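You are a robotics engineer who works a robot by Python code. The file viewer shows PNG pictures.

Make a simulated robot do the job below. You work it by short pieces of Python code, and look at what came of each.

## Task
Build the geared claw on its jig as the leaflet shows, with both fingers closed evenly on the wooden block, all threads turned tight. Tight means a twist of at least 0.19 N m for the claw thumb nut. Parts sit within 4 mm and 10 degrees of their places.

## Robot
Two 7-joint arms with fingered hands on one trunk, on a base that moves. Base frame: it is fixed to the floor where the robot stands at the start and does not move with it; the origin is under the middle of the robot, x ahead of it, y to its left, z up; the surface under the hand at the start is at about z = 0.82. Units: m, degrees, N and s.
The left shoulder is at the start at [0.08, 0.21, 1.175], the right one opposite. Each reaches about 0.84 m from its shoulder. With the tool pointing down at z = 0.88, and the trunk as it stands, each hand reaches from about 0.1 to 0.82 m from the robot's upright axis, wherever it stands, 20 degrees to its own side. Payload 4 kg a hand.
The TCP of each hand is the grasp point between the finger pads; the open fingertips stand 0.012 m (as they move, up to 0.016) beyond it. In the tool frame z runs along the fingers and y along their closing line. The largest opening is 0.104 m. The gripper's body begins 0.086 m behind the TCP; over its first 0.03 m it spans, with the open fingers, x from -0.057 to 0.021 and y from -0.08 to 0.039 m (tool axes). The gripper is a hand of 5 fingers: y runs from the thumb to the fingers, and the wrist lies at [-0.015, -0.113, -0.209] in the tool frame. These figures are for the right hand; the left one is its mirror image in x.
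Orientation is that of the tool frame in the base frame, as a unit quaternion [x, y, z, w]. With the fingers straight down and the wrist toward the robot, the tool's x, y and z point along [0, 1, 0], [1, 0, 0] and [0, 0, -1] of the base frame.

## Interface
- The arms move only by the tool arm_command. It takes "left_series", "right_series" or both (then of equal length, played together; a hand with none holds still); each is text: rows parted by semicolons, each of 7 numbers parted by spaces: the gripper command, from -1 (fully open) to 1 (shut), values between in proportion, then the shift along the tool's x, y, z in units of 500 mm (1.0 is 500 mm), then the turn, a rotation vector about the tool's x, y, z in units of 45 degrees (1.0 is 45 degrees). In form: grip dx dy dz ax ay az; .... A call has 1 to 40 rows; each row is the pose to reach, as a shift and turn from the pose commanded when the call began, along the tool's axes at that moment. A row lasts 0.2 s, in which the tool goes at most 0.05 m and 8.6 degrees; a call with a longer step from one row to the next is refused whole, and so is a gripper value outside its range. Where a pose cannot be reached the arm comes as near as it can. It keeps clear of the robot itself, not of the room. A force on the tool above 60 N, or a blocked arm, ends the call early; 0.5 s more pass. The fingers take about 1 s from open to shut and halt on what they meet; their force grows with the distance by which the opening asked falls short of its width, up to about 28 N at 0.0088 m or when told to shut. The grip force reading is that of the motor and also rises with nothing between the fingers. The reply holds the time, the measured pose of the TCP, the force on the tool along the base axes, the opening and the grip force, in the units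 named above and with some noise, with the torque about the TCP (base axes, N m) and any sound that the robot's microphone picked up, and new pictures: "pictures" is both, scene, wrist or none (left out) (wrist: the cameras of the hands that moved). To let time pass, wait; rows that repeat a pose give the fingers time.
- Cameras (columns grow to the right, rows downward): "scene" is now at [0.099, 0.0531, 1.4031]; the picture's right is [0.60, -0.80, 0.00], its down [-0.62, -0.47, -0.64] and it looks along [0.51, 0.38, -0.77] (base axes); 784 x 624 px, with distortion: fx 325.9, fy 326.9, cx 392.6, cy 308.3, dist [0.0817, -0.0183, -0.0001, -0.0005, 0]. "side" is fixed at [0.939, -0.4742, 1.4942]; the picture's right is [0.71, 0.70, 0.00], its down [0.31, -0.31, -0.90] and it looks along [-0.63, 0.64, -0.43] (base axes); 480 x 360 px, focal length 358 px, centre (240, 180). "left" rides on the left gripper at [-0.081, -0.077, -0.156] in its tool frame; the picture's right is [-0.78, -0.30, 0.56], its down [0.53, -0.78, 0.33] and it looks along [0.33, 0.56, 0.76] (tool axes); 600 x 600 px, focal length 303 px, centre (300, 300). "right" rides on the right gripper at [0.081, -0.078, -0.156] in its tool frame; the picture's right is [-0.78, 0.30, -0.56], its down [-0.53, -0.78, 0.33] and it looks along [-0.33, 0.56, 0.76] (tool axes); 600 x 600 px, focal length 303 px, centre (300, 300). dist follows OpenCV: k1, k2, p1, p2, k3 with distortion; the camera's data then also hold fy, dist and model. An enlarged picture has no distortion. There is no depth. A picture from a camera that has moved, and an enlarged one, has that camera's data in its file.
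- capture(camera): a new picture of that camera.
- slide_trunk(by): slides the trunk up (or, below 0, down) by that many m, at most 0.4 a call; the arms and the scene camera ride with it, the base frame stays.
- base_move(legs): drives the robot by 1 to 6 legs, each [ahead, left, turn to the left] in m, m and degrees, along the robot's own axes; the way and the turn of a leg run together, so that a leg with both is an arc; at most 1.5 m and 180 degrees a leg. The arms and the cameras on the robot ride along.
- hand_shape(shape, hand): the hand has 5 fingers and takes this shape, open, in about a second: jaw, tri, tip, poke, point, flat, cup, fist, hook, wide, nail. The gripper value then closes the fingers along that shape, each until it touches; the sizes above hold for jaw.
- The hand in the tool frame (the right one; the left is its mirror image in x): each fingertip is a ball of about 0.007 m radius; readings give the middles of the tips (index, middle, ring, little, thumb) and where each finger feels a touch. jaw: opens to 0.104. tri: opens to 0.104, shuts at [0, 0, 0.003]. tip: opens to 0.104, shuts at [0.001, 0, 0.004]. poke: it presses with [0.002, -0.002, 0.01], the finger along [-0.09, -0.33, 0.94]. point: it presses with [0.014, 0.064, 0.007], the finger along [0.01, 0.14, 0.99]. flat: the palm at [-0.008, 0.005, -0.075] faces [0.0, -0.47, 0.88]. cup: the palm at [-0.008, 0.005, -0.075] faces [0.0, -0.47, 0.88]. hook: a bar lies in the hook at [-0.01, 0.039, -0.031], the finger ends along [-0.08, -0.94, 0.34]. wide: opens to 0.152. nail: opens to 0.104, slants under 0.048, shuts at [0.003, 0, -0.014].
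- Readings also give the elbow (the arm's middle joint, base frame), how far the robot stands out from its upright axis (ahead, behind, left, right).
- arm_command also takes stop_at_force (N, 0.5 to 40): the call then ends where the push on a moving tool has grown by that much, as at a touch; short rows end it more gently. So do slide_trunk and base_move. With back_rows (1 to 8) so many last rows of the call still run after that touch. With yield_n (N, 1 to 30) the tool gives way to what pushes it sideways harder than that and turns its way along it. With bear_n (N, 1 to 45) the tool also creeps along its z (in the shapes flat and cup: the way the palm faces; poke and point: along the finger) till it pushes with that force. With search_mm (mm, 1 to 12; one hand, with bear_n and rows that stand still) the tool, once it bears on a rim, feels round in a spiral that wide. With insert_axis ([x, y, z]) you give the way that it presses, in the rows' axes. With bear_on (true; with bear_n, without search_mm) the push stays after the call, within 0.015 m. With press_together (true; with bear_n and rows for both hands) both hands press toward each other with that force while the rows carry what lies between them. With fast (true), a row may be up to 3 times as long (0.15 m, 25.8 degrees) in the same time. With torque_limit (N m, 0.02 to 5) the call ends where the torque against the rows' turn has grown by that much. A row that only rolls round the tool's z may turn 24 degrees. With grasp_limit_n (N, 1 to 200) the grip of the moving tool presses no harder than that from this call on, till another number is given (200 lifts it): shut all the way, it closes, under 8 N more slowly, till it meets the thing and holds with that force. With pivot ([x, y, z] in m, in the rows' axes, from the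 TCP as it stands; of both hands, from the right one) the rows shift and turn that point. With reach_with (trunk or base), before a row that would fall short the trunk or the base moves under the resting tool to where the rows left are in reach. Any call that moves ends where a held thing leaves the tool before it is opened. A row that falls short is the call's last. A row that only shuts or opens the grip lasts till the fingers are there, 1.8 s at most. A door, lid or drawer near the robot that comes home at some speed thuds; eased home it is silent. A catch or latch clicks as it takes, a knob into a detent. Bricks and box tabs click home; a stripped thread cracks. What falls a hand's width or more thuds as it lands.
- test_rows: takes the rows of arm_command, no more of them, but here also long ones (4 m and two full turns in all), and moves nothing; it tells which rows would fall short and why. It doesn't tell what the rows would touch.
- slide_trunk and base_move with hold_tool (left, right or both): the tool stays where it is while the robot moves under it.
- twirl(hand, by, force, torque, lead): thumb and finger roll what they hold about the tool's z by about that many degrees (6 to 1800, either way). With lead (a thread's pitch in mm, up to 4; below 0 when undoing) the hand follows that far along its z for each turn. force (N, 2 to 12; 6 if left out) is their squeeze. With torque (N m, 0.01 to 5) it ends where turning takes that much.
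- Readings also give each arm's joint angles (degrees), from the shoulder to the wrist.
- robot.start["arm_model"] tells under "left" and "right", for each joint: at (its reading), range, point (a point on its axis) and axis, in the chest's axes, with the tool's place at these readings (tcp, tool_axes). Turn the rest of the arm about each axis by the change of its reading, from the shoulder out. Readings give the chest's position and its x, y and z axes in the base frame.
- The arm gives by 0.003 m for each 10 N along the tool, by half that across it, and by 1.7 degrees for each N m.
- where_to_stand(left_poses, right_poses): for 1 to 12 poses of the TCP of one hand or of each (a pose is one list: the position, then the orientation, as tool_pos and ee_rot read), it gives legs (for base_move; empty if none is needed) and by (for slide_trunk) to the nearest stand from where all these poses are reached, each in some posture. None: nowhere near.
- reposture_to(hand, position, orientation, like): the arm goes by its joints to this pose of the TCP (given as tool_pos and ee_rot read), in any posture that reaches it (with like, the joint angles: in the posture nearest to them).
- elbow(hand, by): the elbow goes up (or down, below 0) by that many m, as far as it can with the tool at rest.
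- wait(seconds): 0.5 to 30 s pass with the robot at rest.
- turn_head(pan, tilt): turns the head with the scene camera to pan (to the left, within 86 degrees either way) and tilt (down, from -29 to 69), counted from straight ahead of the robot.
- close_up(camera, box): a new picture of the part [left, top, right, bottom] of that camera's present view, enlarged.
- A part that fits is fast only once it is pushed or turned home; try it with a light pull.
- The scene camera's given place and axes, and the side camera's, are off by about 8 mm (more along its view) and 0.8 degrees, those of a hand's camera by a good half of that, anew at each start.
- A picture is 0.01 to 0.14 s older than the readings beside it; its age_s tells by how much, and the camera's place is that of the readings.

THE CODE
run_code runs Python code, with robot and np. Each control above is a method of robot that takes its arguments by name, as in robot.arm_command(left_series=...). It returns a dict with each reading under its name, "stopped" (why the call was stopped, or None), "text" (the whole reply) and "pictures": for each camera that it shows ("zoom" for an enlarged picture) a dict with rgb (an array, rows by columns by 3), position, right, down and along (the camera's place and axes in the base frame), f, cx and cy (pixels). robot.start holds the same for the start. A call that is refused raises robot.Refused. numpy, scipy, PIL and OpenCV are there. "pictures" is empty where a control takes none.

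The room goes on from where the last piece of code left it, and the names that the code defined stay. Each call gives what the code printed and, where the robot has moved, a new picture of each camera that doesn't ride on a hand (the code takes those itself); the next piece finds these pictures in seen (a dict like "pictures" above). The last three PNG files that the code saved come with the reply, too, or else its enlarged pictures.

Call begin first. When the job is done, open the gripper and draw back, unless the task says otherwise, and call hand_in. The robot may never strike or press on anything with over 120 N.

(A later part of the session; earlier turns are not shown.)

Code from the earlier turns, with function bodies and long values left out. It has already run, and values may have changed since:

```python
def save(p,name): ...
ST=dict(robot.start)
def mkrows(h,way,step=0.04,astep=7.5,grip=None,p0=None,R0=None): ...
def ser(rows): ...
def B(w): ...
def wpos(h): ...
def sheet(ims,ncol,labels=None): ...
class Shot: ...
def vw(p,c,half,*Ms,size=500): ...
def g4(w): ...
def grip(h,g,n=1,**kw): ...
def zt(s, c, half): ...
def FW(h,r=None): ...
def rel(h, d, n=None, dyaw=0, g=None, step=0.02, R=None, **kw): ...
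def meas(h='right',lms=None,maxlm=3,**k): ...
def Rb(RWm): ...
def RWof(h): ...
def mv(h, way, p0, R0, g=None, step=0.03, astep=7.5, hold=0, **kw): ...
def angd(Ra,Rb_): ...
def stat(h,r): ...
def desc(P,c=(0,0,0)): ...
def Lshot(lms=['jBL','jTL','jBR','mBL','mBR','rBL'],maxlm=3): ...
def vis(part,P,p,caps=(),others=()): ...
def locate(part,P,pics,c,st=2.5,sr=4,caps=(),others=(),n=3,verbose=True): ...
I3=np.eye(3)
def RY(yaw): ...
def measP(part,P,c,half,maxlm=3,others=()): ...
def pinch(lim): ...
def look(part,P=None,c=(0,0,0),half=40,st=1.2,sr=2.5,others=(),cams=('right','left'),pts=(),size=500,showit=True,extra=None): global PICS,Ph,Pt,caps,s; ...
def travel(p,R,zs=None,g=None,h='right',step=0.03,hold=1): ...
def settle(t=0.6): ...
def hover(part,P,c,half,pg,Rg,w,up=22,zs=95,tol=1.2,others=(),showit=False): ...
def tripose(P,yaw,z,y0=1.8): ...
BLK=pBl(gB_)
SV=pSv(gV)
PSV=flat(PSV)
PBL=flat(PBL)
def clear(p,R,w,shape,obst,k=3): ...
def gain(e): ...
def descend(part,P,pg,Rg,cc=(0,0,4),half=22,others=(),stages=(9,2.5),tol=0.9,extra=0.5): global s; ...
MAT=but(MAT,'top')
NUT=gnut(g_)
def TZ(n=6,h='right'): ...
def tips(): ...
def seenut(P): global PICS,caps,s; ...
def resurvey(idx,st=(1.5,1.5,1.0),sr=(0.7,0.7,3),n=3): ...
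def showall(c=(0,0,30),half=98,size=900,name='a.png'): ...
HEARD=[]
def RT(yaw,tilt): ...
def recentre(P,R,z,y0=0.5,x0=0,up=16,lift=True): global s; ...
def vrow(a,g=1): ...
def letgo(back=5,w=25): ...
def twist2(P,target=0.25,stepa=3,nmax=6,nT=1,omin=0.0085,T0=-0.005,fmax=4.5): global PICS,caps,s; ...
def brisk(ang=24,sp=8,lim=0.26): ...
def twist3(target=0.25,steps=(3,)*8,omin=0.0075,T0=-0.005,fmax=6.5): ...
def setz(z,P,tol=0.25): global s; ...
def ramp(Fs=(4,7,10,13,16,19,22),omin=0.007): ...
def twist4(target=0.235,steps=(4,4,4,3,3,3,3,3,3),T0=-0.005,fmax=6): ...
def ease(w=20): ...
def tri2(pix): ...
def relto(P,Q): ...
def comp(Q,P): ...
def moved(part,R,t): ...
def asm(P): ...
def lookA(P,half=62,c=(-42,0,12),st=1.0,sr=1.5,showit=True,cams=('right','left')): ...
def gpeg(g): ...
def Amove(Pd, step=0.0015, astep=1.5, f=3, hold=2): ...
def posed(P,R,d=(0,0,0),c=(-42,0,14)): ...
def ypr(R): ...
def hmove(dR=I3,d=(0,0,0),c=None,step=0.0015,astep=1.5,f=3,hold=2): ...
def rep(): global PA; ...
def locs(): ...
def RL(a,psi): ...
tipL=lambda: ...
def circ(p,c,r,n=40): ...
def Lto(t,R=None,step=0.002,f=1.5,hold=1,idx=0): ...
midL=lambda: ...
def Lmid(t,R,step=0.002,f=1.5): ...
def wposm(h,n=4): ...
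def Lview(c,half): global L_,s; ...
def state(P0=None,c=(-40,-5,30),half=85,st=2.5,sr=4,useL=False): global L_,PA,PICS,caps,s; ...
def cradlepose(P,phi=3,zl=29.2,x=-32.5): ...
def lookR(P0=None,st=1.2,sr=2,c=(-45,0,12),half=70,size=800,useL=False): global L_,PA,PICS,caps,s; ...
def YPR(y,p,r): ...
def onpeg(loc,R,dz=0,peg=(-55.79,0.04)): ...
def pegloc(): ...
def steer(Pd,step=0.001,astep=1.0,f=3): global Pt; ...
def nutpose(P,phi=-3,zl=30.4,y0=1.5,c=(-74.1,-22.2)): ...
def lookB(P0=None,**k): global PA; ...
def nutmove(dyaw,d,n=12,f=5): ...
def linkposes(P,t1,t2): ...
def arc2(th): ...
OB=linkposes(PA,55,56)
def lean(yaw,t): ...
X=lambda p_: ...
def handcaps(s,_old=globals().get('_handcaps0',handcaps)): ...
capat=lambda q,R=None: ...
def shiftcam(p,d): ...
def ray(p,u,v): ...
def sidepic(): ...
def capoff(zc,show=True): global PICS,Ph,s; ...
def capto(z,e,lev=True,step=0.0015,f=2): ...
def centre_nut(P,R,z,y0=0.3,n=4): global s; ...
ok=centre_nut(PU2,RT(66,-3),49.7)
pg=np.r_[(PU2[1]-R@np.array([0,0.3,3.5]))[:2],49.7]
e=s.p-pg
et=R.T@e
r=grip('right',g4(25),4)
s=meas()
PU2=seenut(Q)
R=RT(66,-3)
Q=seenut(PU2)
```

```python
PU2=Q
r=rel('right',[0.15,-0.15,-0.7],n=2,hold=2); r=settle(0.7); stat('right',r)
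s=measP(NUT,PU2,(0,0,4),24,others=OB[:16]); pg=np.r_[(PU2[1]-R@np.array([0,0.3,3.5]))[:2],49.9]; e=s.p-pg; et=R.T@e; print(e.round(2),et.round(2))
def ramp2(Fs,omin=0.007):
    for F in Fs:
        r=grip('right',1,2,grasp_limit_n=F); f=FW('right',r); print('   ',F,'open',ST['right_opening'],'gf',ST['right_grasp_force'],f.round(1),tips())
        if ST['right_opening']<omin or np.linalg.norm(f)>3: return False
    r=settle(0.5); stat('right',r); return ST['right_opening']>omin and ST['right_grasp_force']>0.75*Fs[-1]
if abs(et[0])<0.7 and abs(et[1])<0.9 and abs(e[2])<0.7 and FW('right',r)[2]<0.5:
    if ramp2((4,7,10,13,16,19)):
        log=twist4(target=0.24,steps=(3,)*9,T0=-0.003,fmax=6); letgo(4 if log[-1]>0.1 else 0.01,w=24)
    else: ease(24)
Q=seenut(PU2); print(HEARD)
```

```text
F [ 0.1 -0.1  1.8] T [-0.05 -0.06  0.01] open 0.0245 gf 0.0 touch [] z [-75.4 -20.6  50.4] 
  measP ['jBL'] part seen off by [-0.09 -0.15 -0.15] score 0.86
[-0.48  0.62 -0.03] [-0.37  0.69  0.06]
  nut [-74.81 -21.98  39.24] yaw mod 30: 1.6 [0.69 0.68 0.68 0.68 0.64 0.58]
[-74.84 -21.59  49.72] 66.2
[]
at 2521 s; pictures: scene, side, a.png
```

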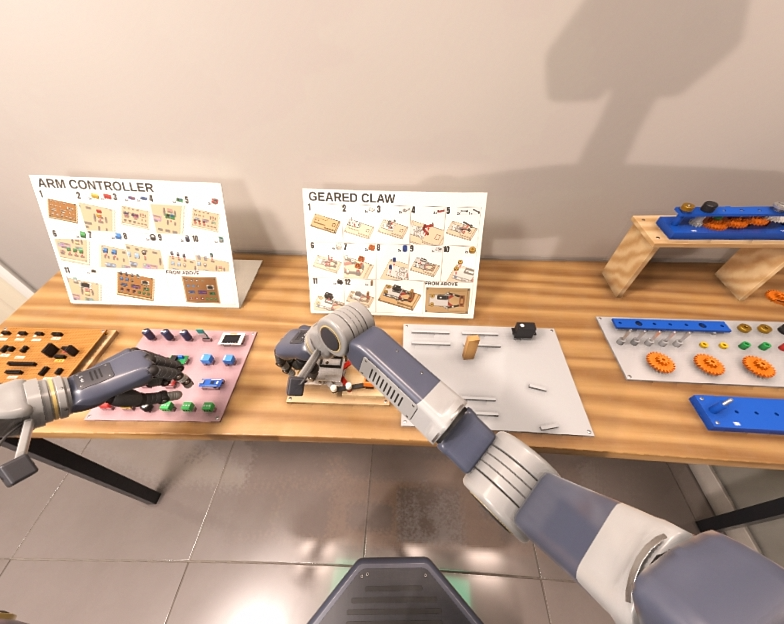

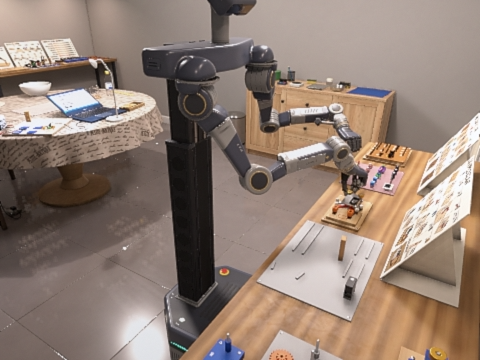

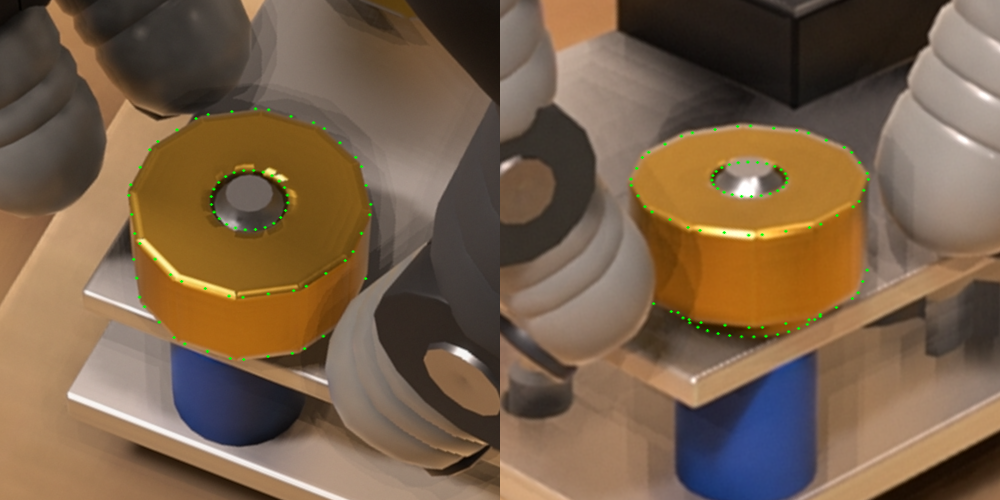

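```python
PU2=Q
for k in range(3):
    t=pg+[0.1,-0.1,0.55]; tt=np.r_[s.p[:2]-gain(s.p-t),t[2]]
    r=mv('right',[(tt+[0,0,2.5],R),(tt+[0,0,2.5],R),(tt,R)],s.p,s.Rt,step=0.0013,hold=2); r=settle(0.7); stat('right',r)
    s=measP(NUT,PU2,(0,0,4),24,others=OB[:16]); pg=np.r_[(PU2[1]-R@np.array([0,0.3,3.5]))[:2],49.9]; e=s.p-pg; et=R.T@e; print(e.round(2),et.round(2))
    ok=abs(et[0])<0.7 and abs(et[1])<0.8 and -0.6<e[2]<0.7 and FW('right',r)[2]<0.4
    if ok: break
if ok:
    if ramp2((4,7,10,13,16,19)):
        log=twist4(target=0.24,steps=(3,)*9,T0=-0.003,fmax=6); letgo(4 if log[-1]>0.1 else 0.01,w=24)
    else: ease(24)
Q=seenut(PU2); print(HEARD)
```

```text
F [ 0.1 -0.4  1.4] T [-0.01 -0.03 -0.02] open 0.0245 gf 0.0 touch [] z [-74.2 -22.   49.9] 
  measP ['jBL'] part seen off by [0.11 0.09 0.09] score 0.86
[ 0.89 -0.28  0.42] [-0.11 -0.9  -0.47]
  F [ 0.  -0.3 -0.4] T [ 0.02 -0.   -0.03] open 0.0245 gf 0.0 touch [] z [-73.  -22.2  49.9] 
  measP ['jBL'] part seen off by [ 0.01 -0.1  -0.15] score 0.85
[ 0.18 -0.76 -0.04] [ 0.62 -0.48  0.02]
    4 open 0.0107 gf 2.8 [-0.2 -0.   0.2] [[8.3, 12.1, 4.4], [-8.7, 12.6, 4.5], [0.2, -11.3, 3.3]]
    7 open 0.0085 gf 6.7 [ 0.9 -0.4  0.1] [[8.1, 10.3, 3.1], [-8.6, 11.2, 4.5], [-0.6, -9.9, 1.5]]
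    10 open 0.0063 gf 9.8 [ 2.2 -0.2  0.1] [[9.0, 8.0, 3.9], [-8.9, 10.3, 4.1], [-0.6, -9.9, 1.5]]
  F [ 0.6 -0.1  0. ] T [ 0.01 -0.02 -0.01] open 0.0248 gf 0.0 touch [] z [-73.6 -22.3  50.4] 
  nut [-74.76 -21.78  39.36] yaw mod 30: 1.9 [0.71 0.71 0.71 0.7  0.64 0.62]
[-73.76 -23.44  50.6 ] 65.8
[]
at 2531 s; pictures: scene, side, a.png
```

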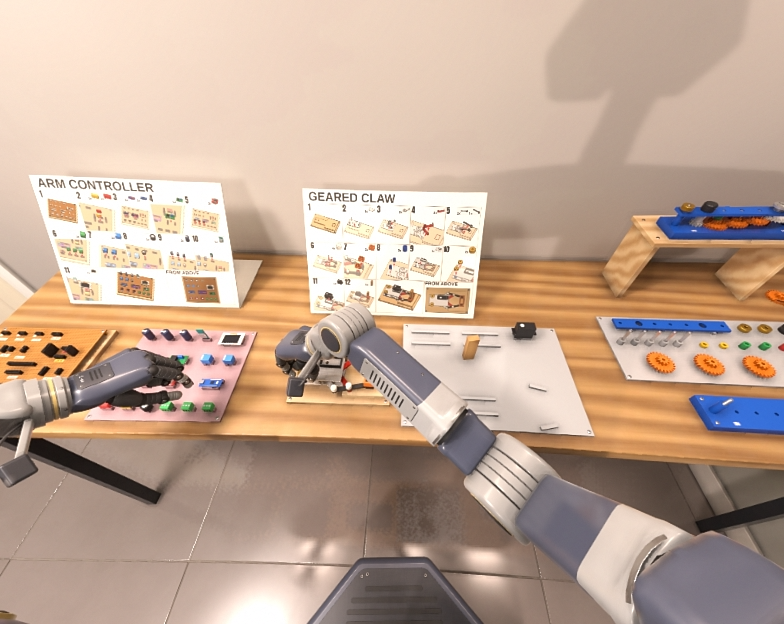

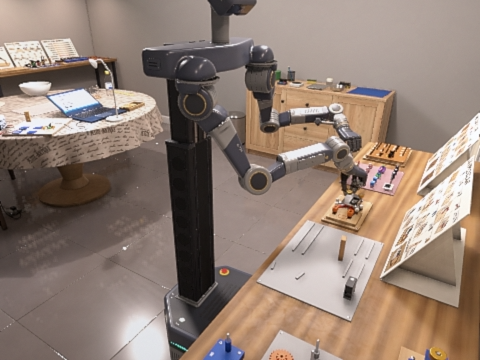

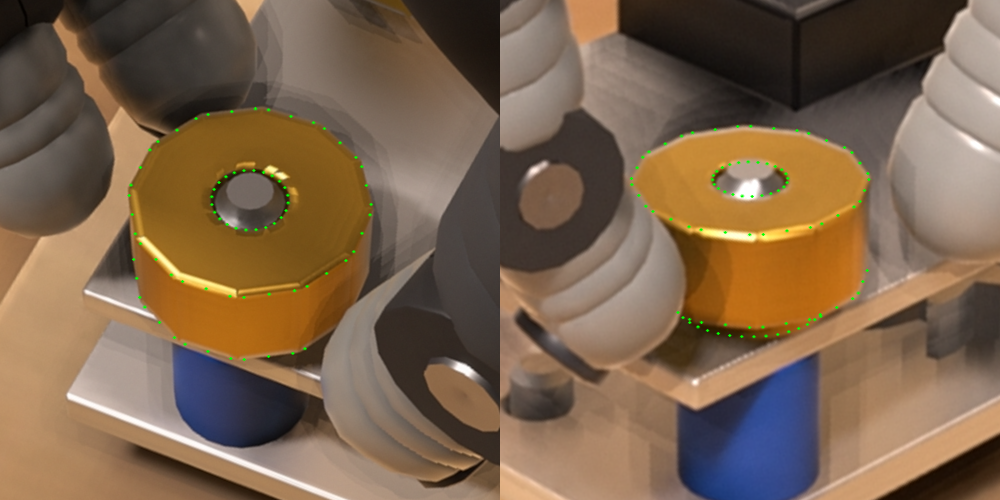

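```python
PU2=Q
r=rel('right',[0,0,14],step=0.004,hold=1); r=grip('right',g4(32),3); r=grip('right',g4(26),4); settle(0.5); s=meas()
R=RT(65,-3); recentre(PU2,R,49.7,y0=0.3,x0=0.3,lift=False)
pg=np.r_[(PU2[1]-R@np.array([0.3,0.3,3.5]))[:2],49.7]
for k in range(5):
    r=settle(0.5); s=measP(NUT,PU2,(0,0,4),24,others=OB[:16]); e=s.p-pg; et=R.T@e; print(e.round(2),et.round(2),FW('right',r).round(1))
    ok=abs(et[0])<0.35 and abs(et[1])<0.6 and -0.6<e[2]<0.6 and FW('right',r)[2]<0.4
    if ok or k==4: break
    tt=np.r_[s.p[:2]-gain(e),pg[2]+0.4]
    r=mv('right',[(tt+[0,0,2.5],R),(tt+[0,0,2.5],R),(tt,R)],s.p,s.Rt,step=0.0013,hold=2); settle(0.5)
if ok:
    if ramp2((4,7,10,13,16,19)):
        log=twist4(target=0.24,steps=(3,)*9,T0=-0.003,fmax=6); letgo(4 if log[-1]>0.1 else 0.01,w=25)
    else: ease(25)
Q=seenut(PU2); print(HEARD)
```

```text
measP ['jBL'] part seen off by [-0.01 -0.03  0.05] score 0.88
  measP ['jBL'] part seen off by [-0.02 -0.04 -0.01] score 0.87
  measP ['jBL'] part seen off by [-0.16 -0.22 -0.2 ] score 0.85
  F [ 0.2  0.4 -0.1] T [-0.04  0.01  0.02] open 0.0263 gf 0.0 touch [] z [-74.3 -22.2  50.2] 
  measP ['jBL'] part seen off by [-0.12 -0.12 -0.05] score 0.86
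   at [ 0.21 -0.42  0.44]
  measP ['jBL'] part seen off by [-0.13 -0.13 -0.06] score 0.86
[ 0.2  -0.37  0.45] [ 0.25 -0.31 -0.47] [-0.3  0.1  0.3]
    4 open 0.0148 gf 3.1 [-0.4  0.2  0.2] [[9.2, 13.7, 4.0], [-9.0, 13.0, 4.5], [1.0, -16.0, 2.9]]
    7 open 0.0142 gf 4.8 [-0.7  0.7  0.5] [[9.2, 13.7, 4.0], [-8.6, 12.9, 4.0], [-0.4, -15.3, 3.3]]
    10 open 0.0123 gf 7.0 [-0.4  0.6 -0. ] [[7.6, 13.3, 4.6], [-9.6, 12.3, 4.6], [-0.4, -15.3, 3.3]]
    13 open 0.0127 gf 9.4 [-0.3  0.2  0.4] [[9.1, 12.8, 3.9], [-9.6, 12.3, 4.6], [0.1, -13.8, 2.8]]
    16 open 0.0133 gf 11.1 [-0.5  0.   0.6] [[9.1, 12.8, 3.9], [-8.8, 12.2, 4.0], [0.0, -14.0, 2.1]]
    19 open 0.0137 gf 13.4 [-0.4 -0.1  0. ] [[7.9, 13.0, 3.4], [-8.8, 12.2, 4.0], [0.0, -14.0, 2.1]]
  F [-0.6  0.6  0.2] T [ 0.03 -0.01  0.05] open 0.0137 gf 12.8 touch [(0, [5.0, 9.8, 3.8]), (1, [-5.2, 9.2, 3.6]), (4, [0.4, -9.1, 2.7])] z [-74.4 -22.2  50. ] 
  F [-0.2  0.1  0. ] T [ 0.01 -0.04 -0.01] open 0.0245 gf 0.0 touch [] z [-74.3 -22.2  50.2] 
  nut [-74.81 -21.93  39.37] yaw mod 30: 1.9 [0.75 0.75 0.75 0.75 0.65 0.64]
[-74.12 -22.22  50.08] 64.9
[]
at 2550 s; pictures: scene, side, a.png
```

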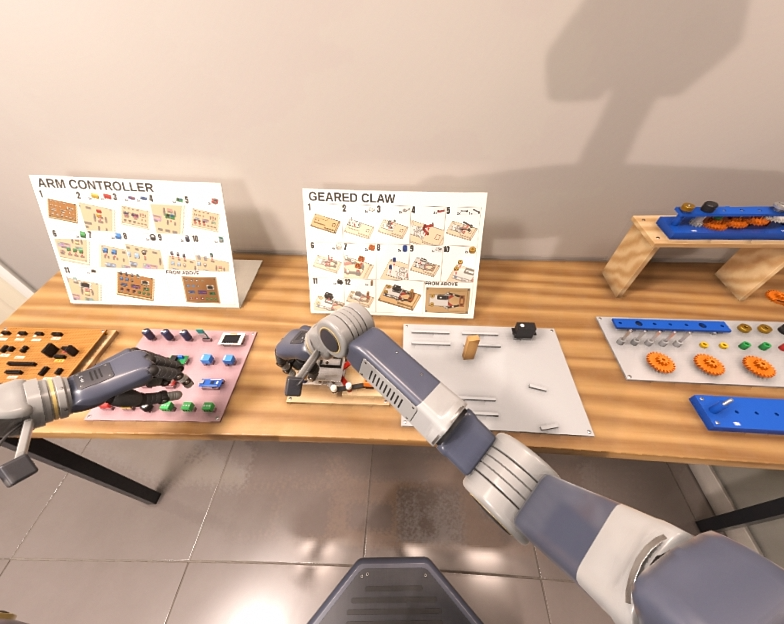

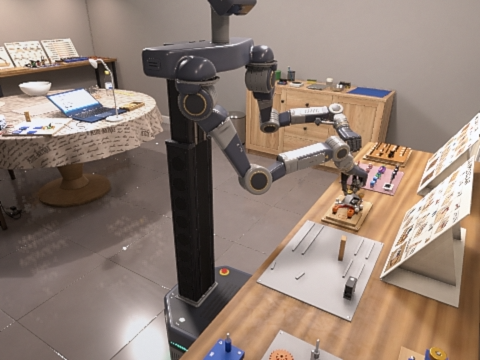

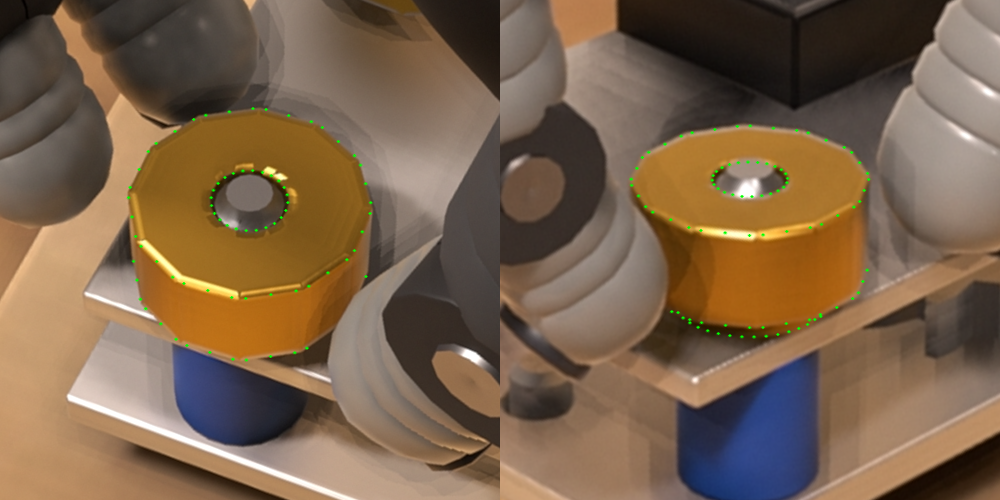

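```python
ramp2((4,7,10,13,16,19,22))
if ST['right_opening']>0.0075 and ST['right_grasp_force']>11:
    log=twist4(target=0.24,steps=(3,)*10,T0=-0.003,fmax=6); letgo(4 if log[-1]>0.1 else 0.01,w=25)
else: ease(25)
Q=seenut(PU2); print(HEARD)
```

```text
4 open 0.0128 gf 3.7 [-0.5  0.4 -0. ] [[9.2, 11.8, 3.3], [-8.4, 11.9, 3.8], [-0.1, -14.0, 3.1]]
    7 open 0.0117 gf 7.0 [-0.3  0.5  0.2] [[9.2, 11.8, 3.3], [-8.4, 11.9, 3.8], [-0.1, -14.0, 3.1]]
    10 open 0.0112 gf 10.1 [-0.6  0.3  0.3] [[8.0, 10.6, 3.9], [-9.2, 10.8, 3.3], [0.4, -12.5, 1.9]]
    13 open 0.01 gf 12.9 [-0.4  0.6  0.3] [[8.0, 10.6, 3.9], [-9.2, 10.8, 3.3], [0.4, -12.5, 1.9]]
    16 open 0.0099 gf 16.2 [-0.3  0.5 -0.2] [[8.7, 9.9, 4.4], [-9.3, 9.7, 4.2], [0.4, -12.5, 1.9]]
    19 open 0.0087 gf 19.1 [-0.2  0.7  0. ] [[9.8, 10.1, 3.8], [-7.8, 10.8, 3.7], [0.4, -12.5, 1.9]]
    22 open 0.0087 gf 22.3 [-0.2  0.6  0.3] [[8.2, 10.1, 3.5], [-9.9, 10.1, 3.6], [0.0, -12.3, 2.6]]
  F [-0.1 -0.4 -0.4] T [-0.01  0.02  0.06] open 0.0083 gf 22.3 touch [(0, [6.2, 8.1, 4.0]), (1, [-8.2, 7.5, 4.5]), (4, [0.7, -9.4, 3.5])] z [-74.8 -22.4  50.2] 
  turned 3 Tz 0.090 Txy [0.02 0.02] F [-0.4 -3.2  0.3] open 0.0082 gf 21.6 [[7.5, 10.5, 2.8], [-9.9, 10.1, 3.6], [-1.0, -11.7, 2.6]] [-75.  -22.4  50.3] 
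  turned 6 Tz 0.133 Txy [-0.   -0.01] F [-1.1 -2.6 -0.2] open 0.0086 gf 21.9 [[7.5, 10.5, 2.8], [-9.5, 11.6, 4.1], [-2.0, -11.6, 2.5]] [-75.  -22.4  50.7] 
  turned 9 Tz 0.166 Txy [0.01 0.01] F [-2.2 -1.3 -0.2] open 0.0073 gf 21.9 [[8.4, 10.2, 4.1], [-8.3, 11.3, 3.9], [-1.4, -13.1, 2.2]] [-75.1 -21.8  50.6] 
  turned 12 Tz 0.130 Txy [-0.02  0.03] F [ 4.  -0.4  0.1] open 0.008 gf 22.1 [[8.3, 14.9, 4.6], [-9.7, 7.8, 2.2], [0.1, -11.6, 2.8]] [-71.  -19.1  49.9] 
  F [ 3.9  2.  -1. ] T [ 0.03 -0.01 -0.04] open 0.0075 gf 21.8 touch [(0, [9.2, 10.4, 3.9]), (1, [-4.8, 5.2, 4.8]), (4, [1.8, -6.7, 2.0])] z [-70.7 -18.3  49.5] 
  F [ 1.   0.9 -0.1] T [ 0.01 -0.    0.02] open 0.0231 gf 0.0 touch [] z [-73.  -19.9  49.9] 
  nut [-74.6  -21.98  39.35] yaw mod 30: 3.4 [0.76 0.76 0.75 0.75 0.66 0.63]
[-73.38 -21.47  50.29] 56.9
[]
at 2564 s; pictures: scene, side, a.png
```

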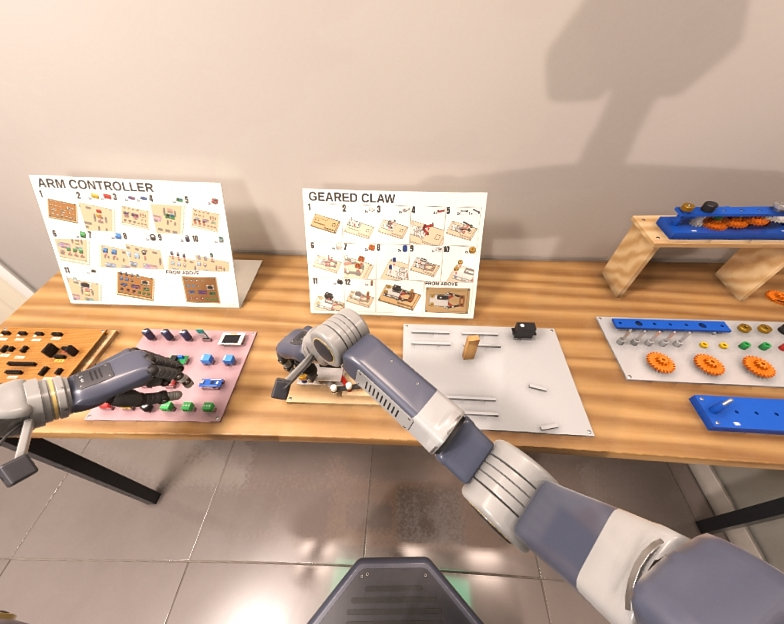

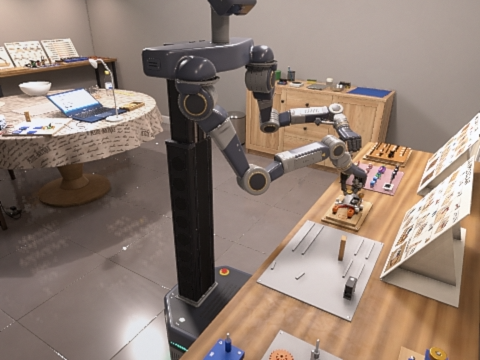

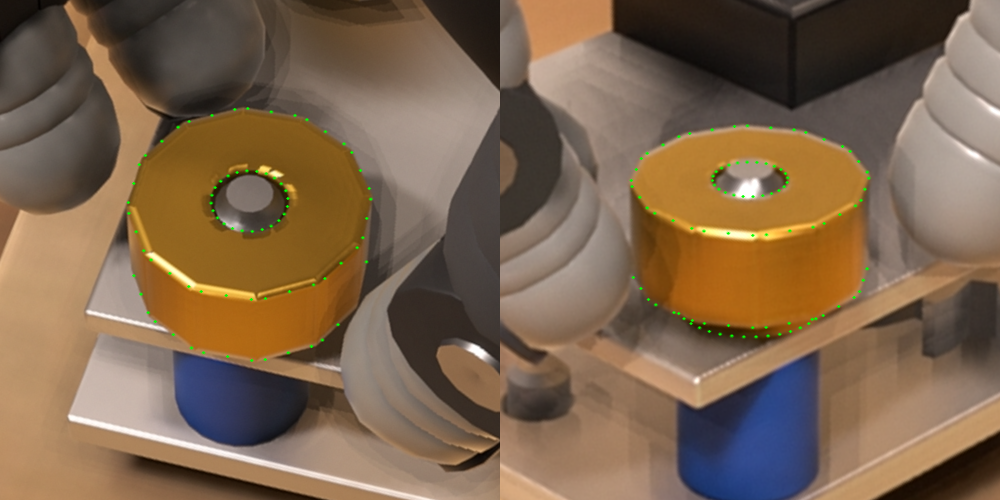

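```python
r=rel('right',[0,0,45],step=0.006,hold=1); stat('right',r)
travel([-30,20,125],RY(20),g=g4(32)); settle(0.6)
s=meas(); L=Lshot(); caps=handcaps(s); PICS=[zt(s,[0,0,30],100),zt(L,[0,0,30],100)]
OB[17]=(NUT,Q)
resurvey([0,15,16,17,7,8,9,10,11,12,13,14],n=2); showall(size=800)
travel([200,-20,125],RY(10)); settle(0.5)
ims=[]
for box in ([305,272,385,322],[375,272,480,322]):
    z=robot.close_up(camera='scene',box=box)['pictures']['zoom']; ims.append(z['rgb'])
print([i.shape for i in ims]); save(sheet(ims,2),'b.png')
```

```text
F [ 0.6 -0.1  0.5] T [-0.03 -0.03  0.03] open 0.0231 gf 0.1 touch [] z [-73.2 -22.3  94.4] 
right t=2568 W [-30.9  19.1 125.3] yaw 19.7 z [-0.     0.003 -1.   ] F [ 0.  -0.3 -0.5] T [ 0.02 -0.    0.01] open 0.0294 gf 0.1 | stop: None
  base at [-0.18 -0.83 18.64] yaw -0.71 up [0.005 0.001 1.   ] moved [-0.6 -0.2 -0.5] 0.49
   top at [ 0.43 -1.44 33.68] yaw -0.72 up [-0.    -0.012  1.   ] moved [-0.5 -0.5  0.1] 0.49
  nut1 at [-73.89  21.95  39.46] yaw -4.66 up [-0.01 -0.01  1.  ] moved [-0.3  0.2  0.1] 0.59
  nut2 at [-74.54 -21.93  39.27] yaw 3.09 up [-0.012 -0.009  1.   ] moved [ 0.1  0.  -0.1] 0.54
  cap1 at [26.06 34.85 32.83] yaw -3.58 up [-0.034 -0.031  0.999] moved [-0.8 -0.2  0.3] 0.56
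  cap2 at [-3.65 42.99 32.45] yaw -0.37 up [-0.028 -0.014  1.   ] moved [-0.3 -0.5  0. ] 0.47
  cap3 at [ 23.49 -39.97  32.17] yaw -0.12 up [-0.026 -0.001  1.   ] moved [ 1.4  1.4 -0.3] 0.47
  cap4 at [ -6.64 -46.07  32.05] yaw -0.80 up [-0.024 -0.009  1.   ] moved [ 0.9  0.6 -0.3] 0.47
  pad1 at [67.35 22.84 31.88] yaw -2.57 up [ 0.003 -0.016  1.   ] moved [-0.3  0.4  0.1] 0.57
  pad2 at [ 65.29 -31.12  31.89] yaw -1.47 up [-0.008 -0.005  1.   ] moved [0.8 0.4 0.1] 0.66
   sp1 at [-72.66  23.31  15.66] yaw -6.47 up [0.012 0.056 0.998] moved [ 0.1 -0.2 -2. ] 0.85
   sp2 at [-75.25 -22.34  19.4 ] yaw -4.00 up [-0.029  0.008  1.   ] moved [-0.8 -0.3 -0. ] 0.71
right t=2571 W [200.5 -18.5 126.2] yaw 9.9 z [ 0.001 -0.001 -1.   ] F [-0.5 -0.3 -0.2] T [-0.02  0.    0.02] open 0.0294 gf 0.1 | stop: None
[(630, 784, 3), (630, 784, 3)]
at 2571 s; pictures: scene, side, a.png, b.png
```

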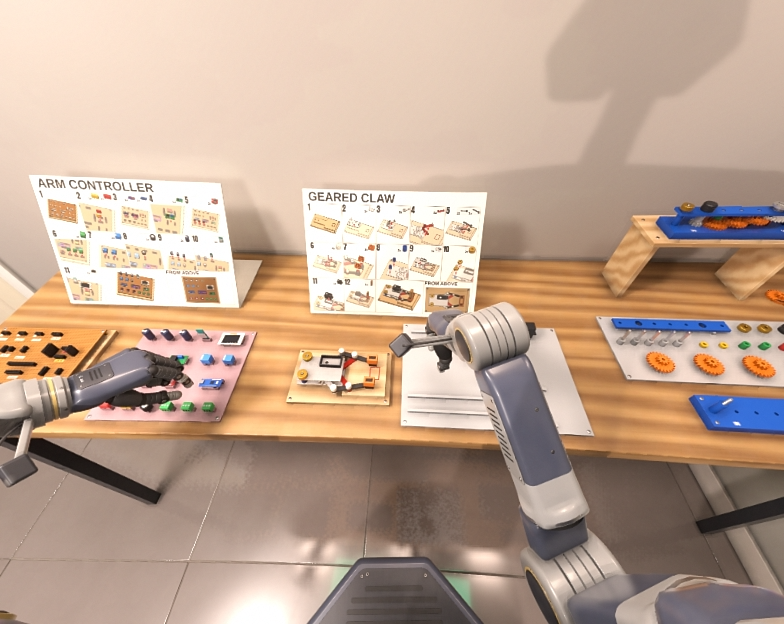

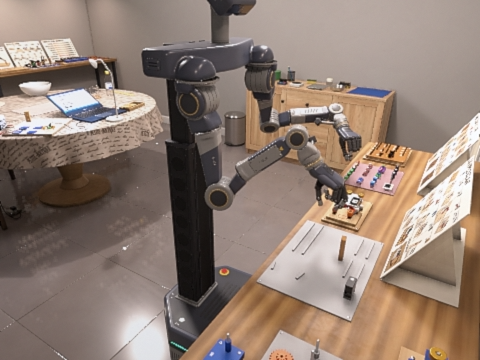

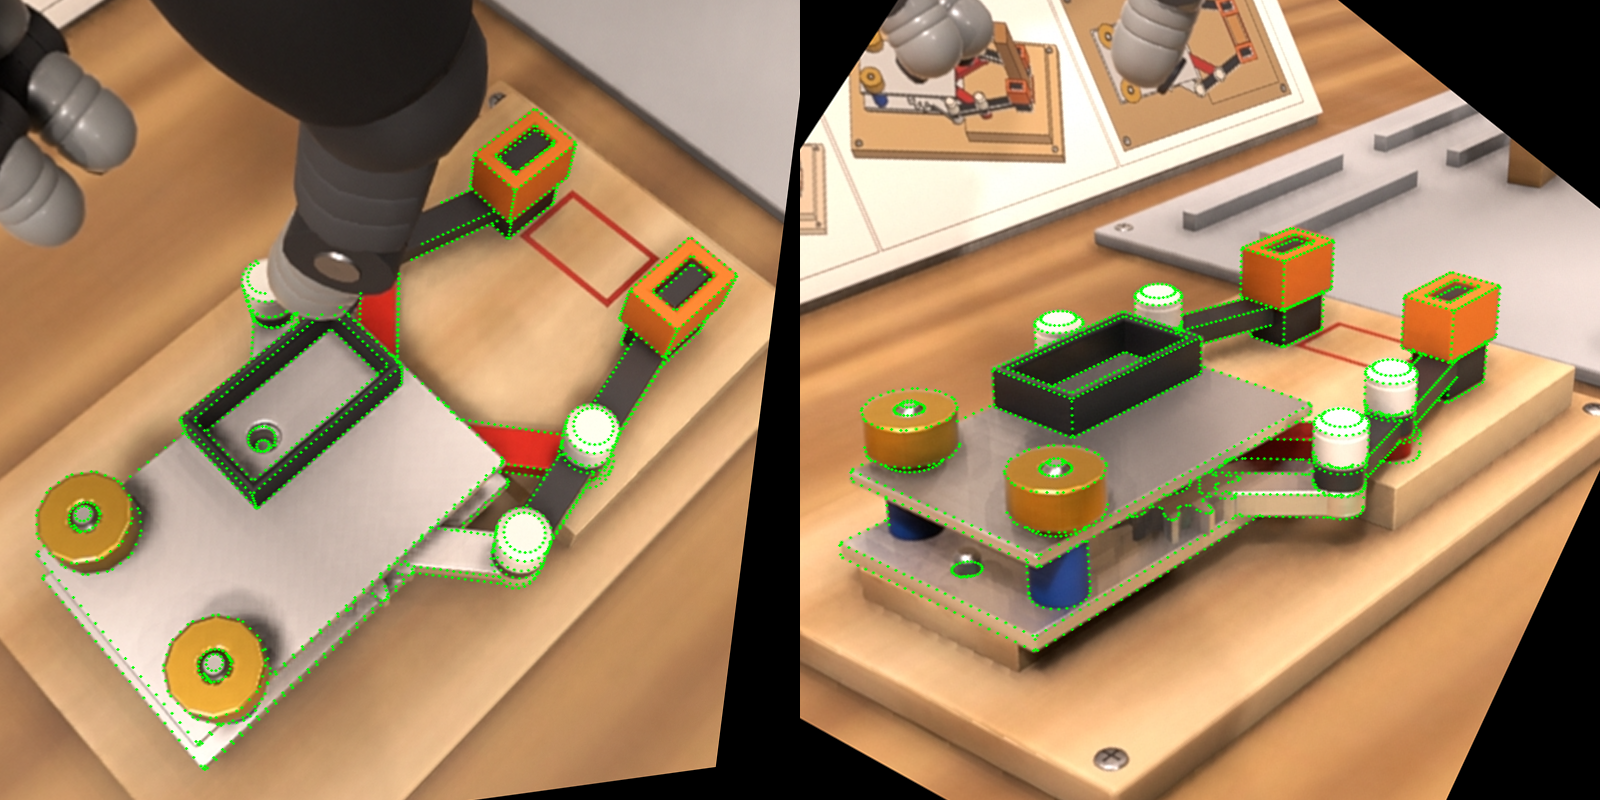

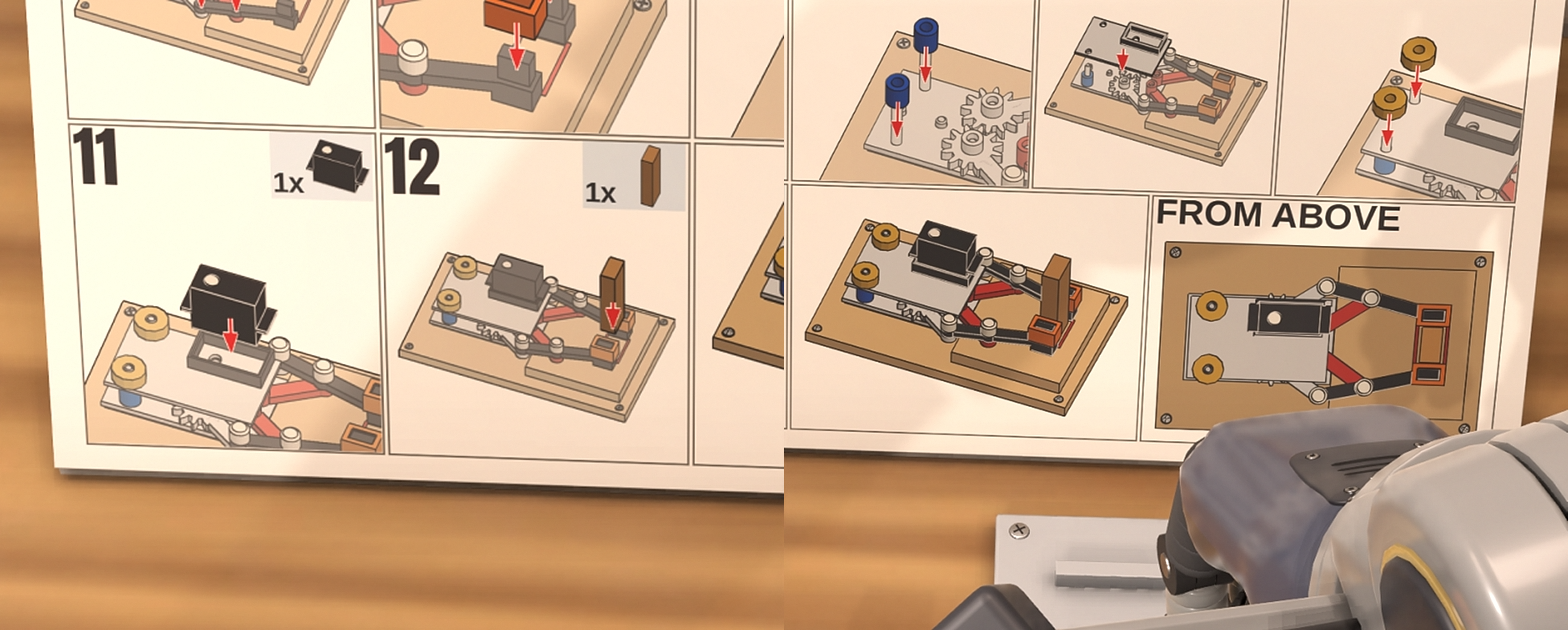

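```python
OB[13]=(OB[13][0],(I3,np.array([-73.9,21.9,19.4])))
PTOP=OB[15][1]
print(list(MAT))
Pg=(PSV[0],PSV[1]+PSV[0]@np.array([10,0,0]))
for yaw in (0,):
    pg,Rg=tripose(Pg,yaw,PSV[1][2]+30.5,0.5)
    print(pg,clear(pg,Rg,30,'tri',{'sv':(SV,PSV),'blk':(BLK,PBL)}),clear(pg,Rg,19,'tri',{'sv':(SV,PSV),'blk':(BLK,PBL)}))
    rows=mkrows('right',[(B([330,110,125]),Rb(Rg)),(B(pg+[0,0,60]),Rb(Rg)),(B(pg),Rb(Rg))],0.03,7.5)
    print(robot.test_rows(right_series=ser(rows))['text'][:400])
r=mv('right',[([330,100,128],Rg),(pg+[0,0,62],Rg)],wpos('right'),RWof('right'),g=g4(32),step=0.025,hold=1); stat('right',r); settle(0.6)
s=meas(); caps=handcaps(s); c=Pg[1]+[0,0,18]; S=Shot('scene',maxlm=3,verbose=False,near=c); PICS=[zt(s,c,42),zt(S,c,50)]
print([o[0] for o in s.ob],s.p.round(1),ST['right_joint angles'])
Q=locate(SV,PSV,PICS[:1],(10,0,18),(1.5,1.5,0.5),(0.5,0.5,2),caps,[]); print(desc(Q))
save(sheet([vw(p_,c,40,vis(SV,Q,p_,caps),size=700) for p_ in PICS],2),'a.png')
```

```text
['nut2', 'servo', 'block', 'nut1', 'rail']
[417.7629 123.4439  42.1235] [('sv', 5.2), ('blk', 103.6)] [('sv', -0.3), ('blk', 103.6)]
every row is in reach
right fingertips at the last pose, as now bent (base frame): [[0.662, 0.251, 0.86], [0.666, 0.234, 0.859], [0.64, 0.211, 0.918], [0.643, 0.2, 0.925], [0.619, 0.232, 0.861]]
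  F [-0.3 -0.4 -0.3] T [ 0.03 -0.01  0.  ] open 0.0294 gf 0.0 touch [] z [420.3 125.3 102.9] 
[] [418.9 123.4 103.9] [19.0, 36.1, -5.0, 77.7, 10.0, -77.3, -10.2]
  locate [0.7  0.67 0.65] moved [-0.71  0.58  0.15] [-0.57  0.42  0.11]
at [406.92 124.33  11.85] yaw 0.07 up [0.007 0.01  1.   ]
at 2575 s; pictures: scene, side, a.png
```

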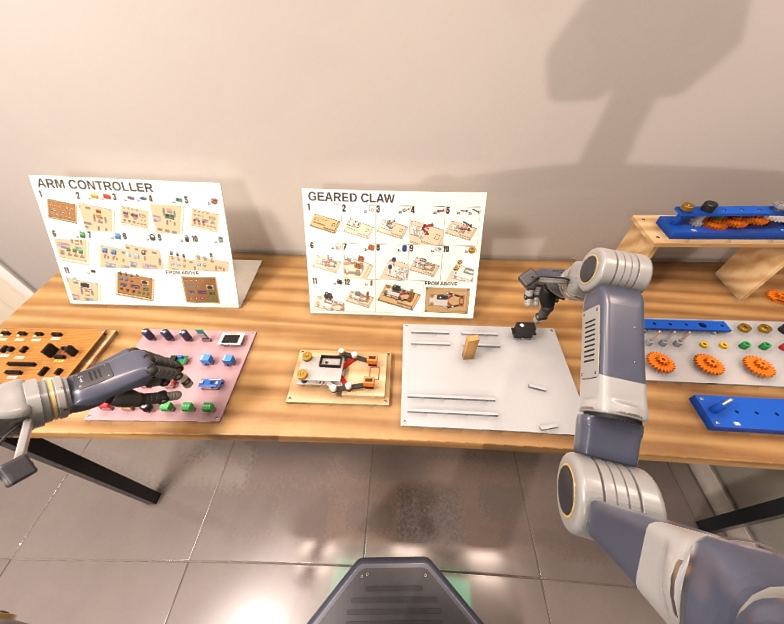

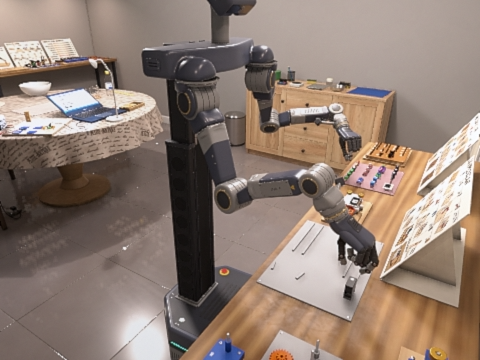

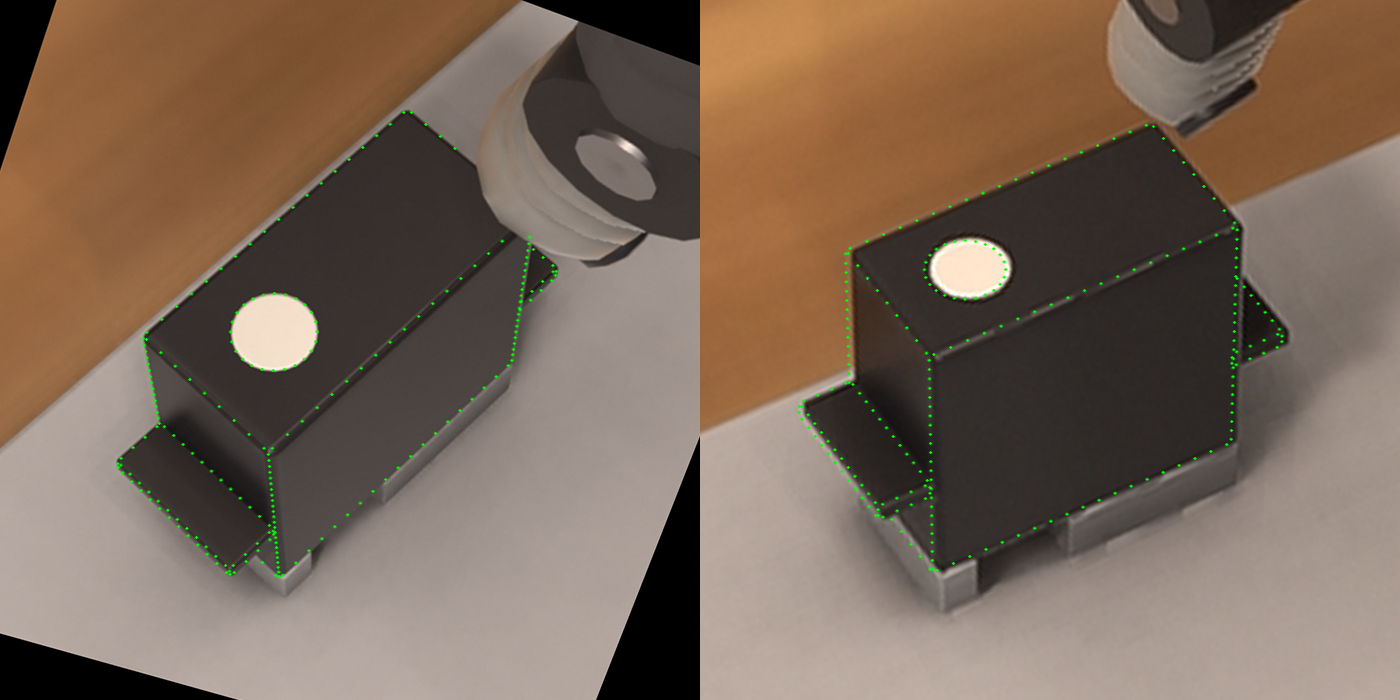

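```python
pg,Rg=tripose(Pg,0,PSV[1][2]+27.8,0.5)
s=hover(SV,PSV,(10,0,18),40,pg,Rg,32,up=26,zs=None)
descend(SV,PSV,pg,Rg,cc=(10,0,18),half=40,stages=(12,3),extra=0)
caps=handcaps(s); S=Shot('scene',maxlm=3,verbose=False,near=c); PICS=[s.pic,zt(S,c,50)]
save(sheet([vw(p_,c,40,vis(SV,PSV,p_,caps),size=600) for p_ in PICS],2),'a.png')
```

```text
right t=2575 W [415.7 123.8  65.7] yaw -0.2 z [-0.001  0.004 -1.   ] F [1.  0.3 0.9] T [0.01 0.01 0.03] open 0.0294 gf 0.1 | stop: None
  measP [] part seen off by [-0.87  1.03  0.42] score 0.61
  hover err [ 1.49  1.24 -0.19] [-0.27 -0.08  0.24]
  measP [] part seen off by [-0.2   1.07  0.48] score 0.60
  hover err [ 0.32  0.73 -0.27] [0.36 0.12 0.32]
  measP [] part seen off by [-0.57  0.09  0.1 ] score 0.63
   at [-0.07  0.01 10.84]
  measP [] part seen off by [-0.57  0.23  0.39] score 0.61
   at [-0.01 -0.48  3.88]
  F [0.1 0.2 0.1] T [0.01 0.02 0.02] open 0.0294 gf 0.1 touch [] z [418.3 124.4  38.9] 
  measP [] part seen off by [-0.56  0.2   0.07] score 0.67
   at [ 0.09  0.07 -0.19]
at 2584 s; pictures: scene, side, a.png
```

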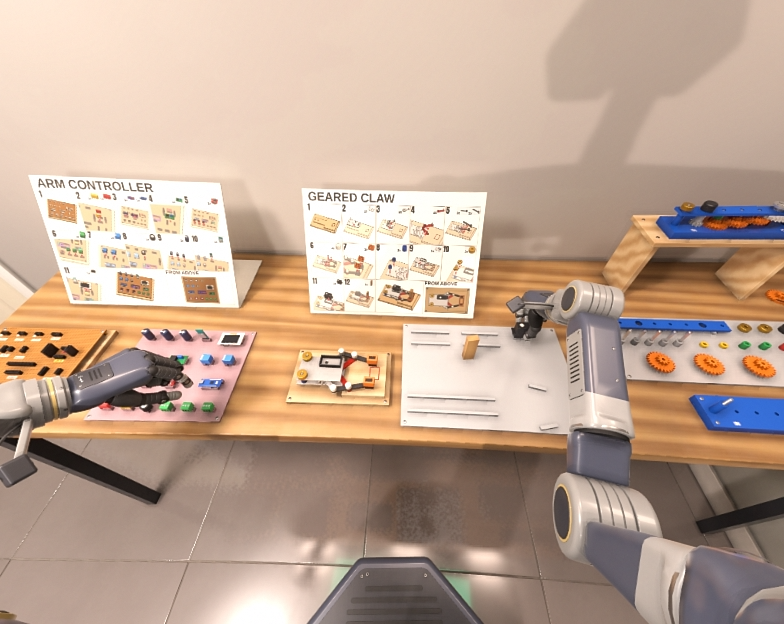

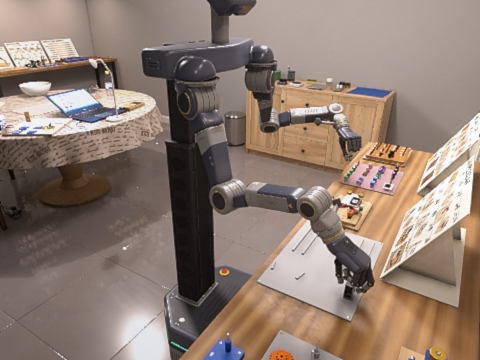

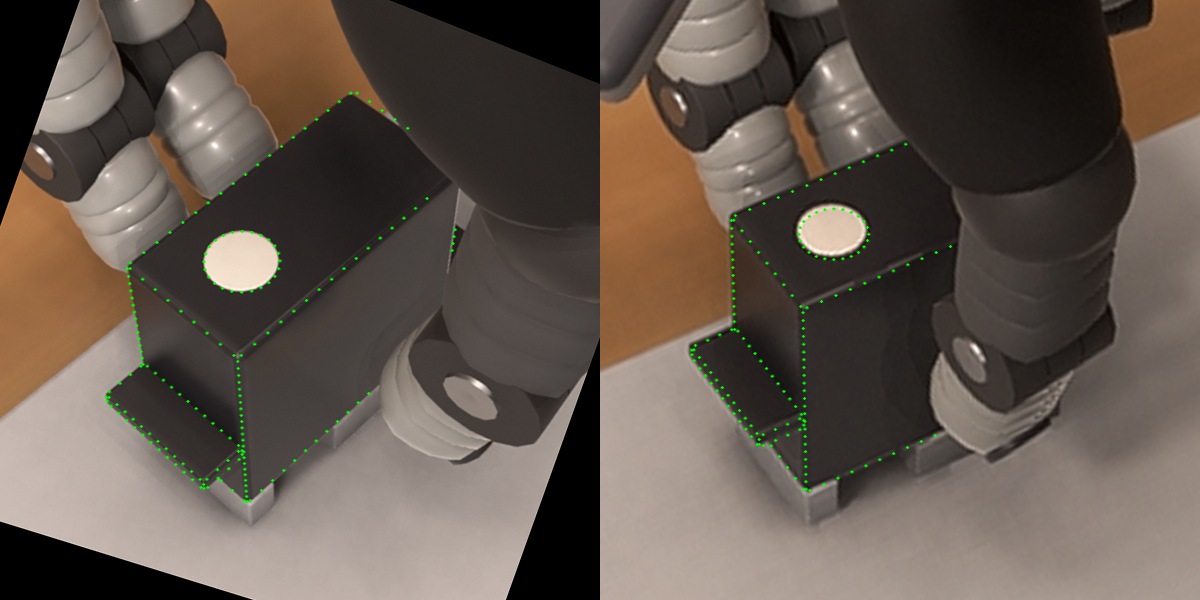

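```python
r=grip('right',g4(23),3,grasp_limit_n=4); stat('right',r)
pinch(4); r=grip('right',1,2,grasp_limit_n=7); r=settle(0.5); stat('right',r); print(tips())
look(SV,PSV,(10,0,18),40,st=1.0,sr=2.5,cams=('right',),showit=False)
if ST['right_opening']>0.012:
    r=rel('right',[0,0,16],step=0.003,hold=1); stat('right',r); r=settle(0.8); stat('right',r)
    look(SV,None,(10,0,18),42,st=1.0,sr=3,cams=('right','scene'),size=600)
```

```text
F [0.  0.3 0.1] T [-0.01  0.    0.  ] open 0.0227 gf 0.1 touch [] z [418.3 124.4  38.9] 
  F [ 0.2  0.1 -0.1] T [ 0.01  0.01 -0.01] open 0.0156 gf 4.2 touch [(0, [8.6, 9.0, 3.9]), (1, [-9.0, 9.1, 5.0]), (4, [0.2, -11.6, 3.5])] z [418.3 124.4  38.9] 
  F [-0.2  0.1  0.1] T [-0.   -0.01  0.02] open 0.0142 gf 6.6 touch [(0, [8.6, 8.2, 4.6]), (1, [-7.6, 9.6, 3.3]), (4, [-0.3, -11.1, 2.8])] z [418.4 124.4  38.9] 
[[9.1, 14.3, 3.7], [-9.5, 13.6, 4.2], [-0.1, -16.5, 3.1]]
  locate [0.72 0.72 0.7 ] moved [-0.74 -2.05 -0.42] [-0.45  0.35 -1.54]
  [] in tool [ 0.25 -1.85 10.19] [-0.007  0.009 -1.   ] | W at [406.91 122.03  11.27] yaw -1.57 up [0.006 0.008 1.   ]
  F [ 0.1 -1.2  0.2] T [ 0.01  0.02 -0.01] open 0.0142 gf 6.6 touch [(0, [8.9, 9.1, 3.5]), (1, [-8.4, 9.0, 3.5]), (4, [-0.2, -10.5, 2.7])] z [417.1 126.3  54.6] 
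  F [-0.2 -0.2 -0.6] T [-0.01 -0.04  0.05] open 0.0142 gf 7.3 touch [(0, [8.6, 8.3, 4.3]), (1, [-7.9, 8.8, 3.6]), (4, [0.3, -11.0, 2.8])] z [417.  126.1  54.4] 
  locate [0.46 0.43 0.43] moved [-0.39 -1.12  2.36] [ 0.64 -2.75 -0.69]
  [] in tool [ 0.63 -2.97  7.83] [ 0.04  -0.002 -0.999] | W at [407.22 121.23  28.37] yaw -2.28 up [-0.041 -0.002  0.999]
at 2590 s; pictures: scene, side, a.png
```

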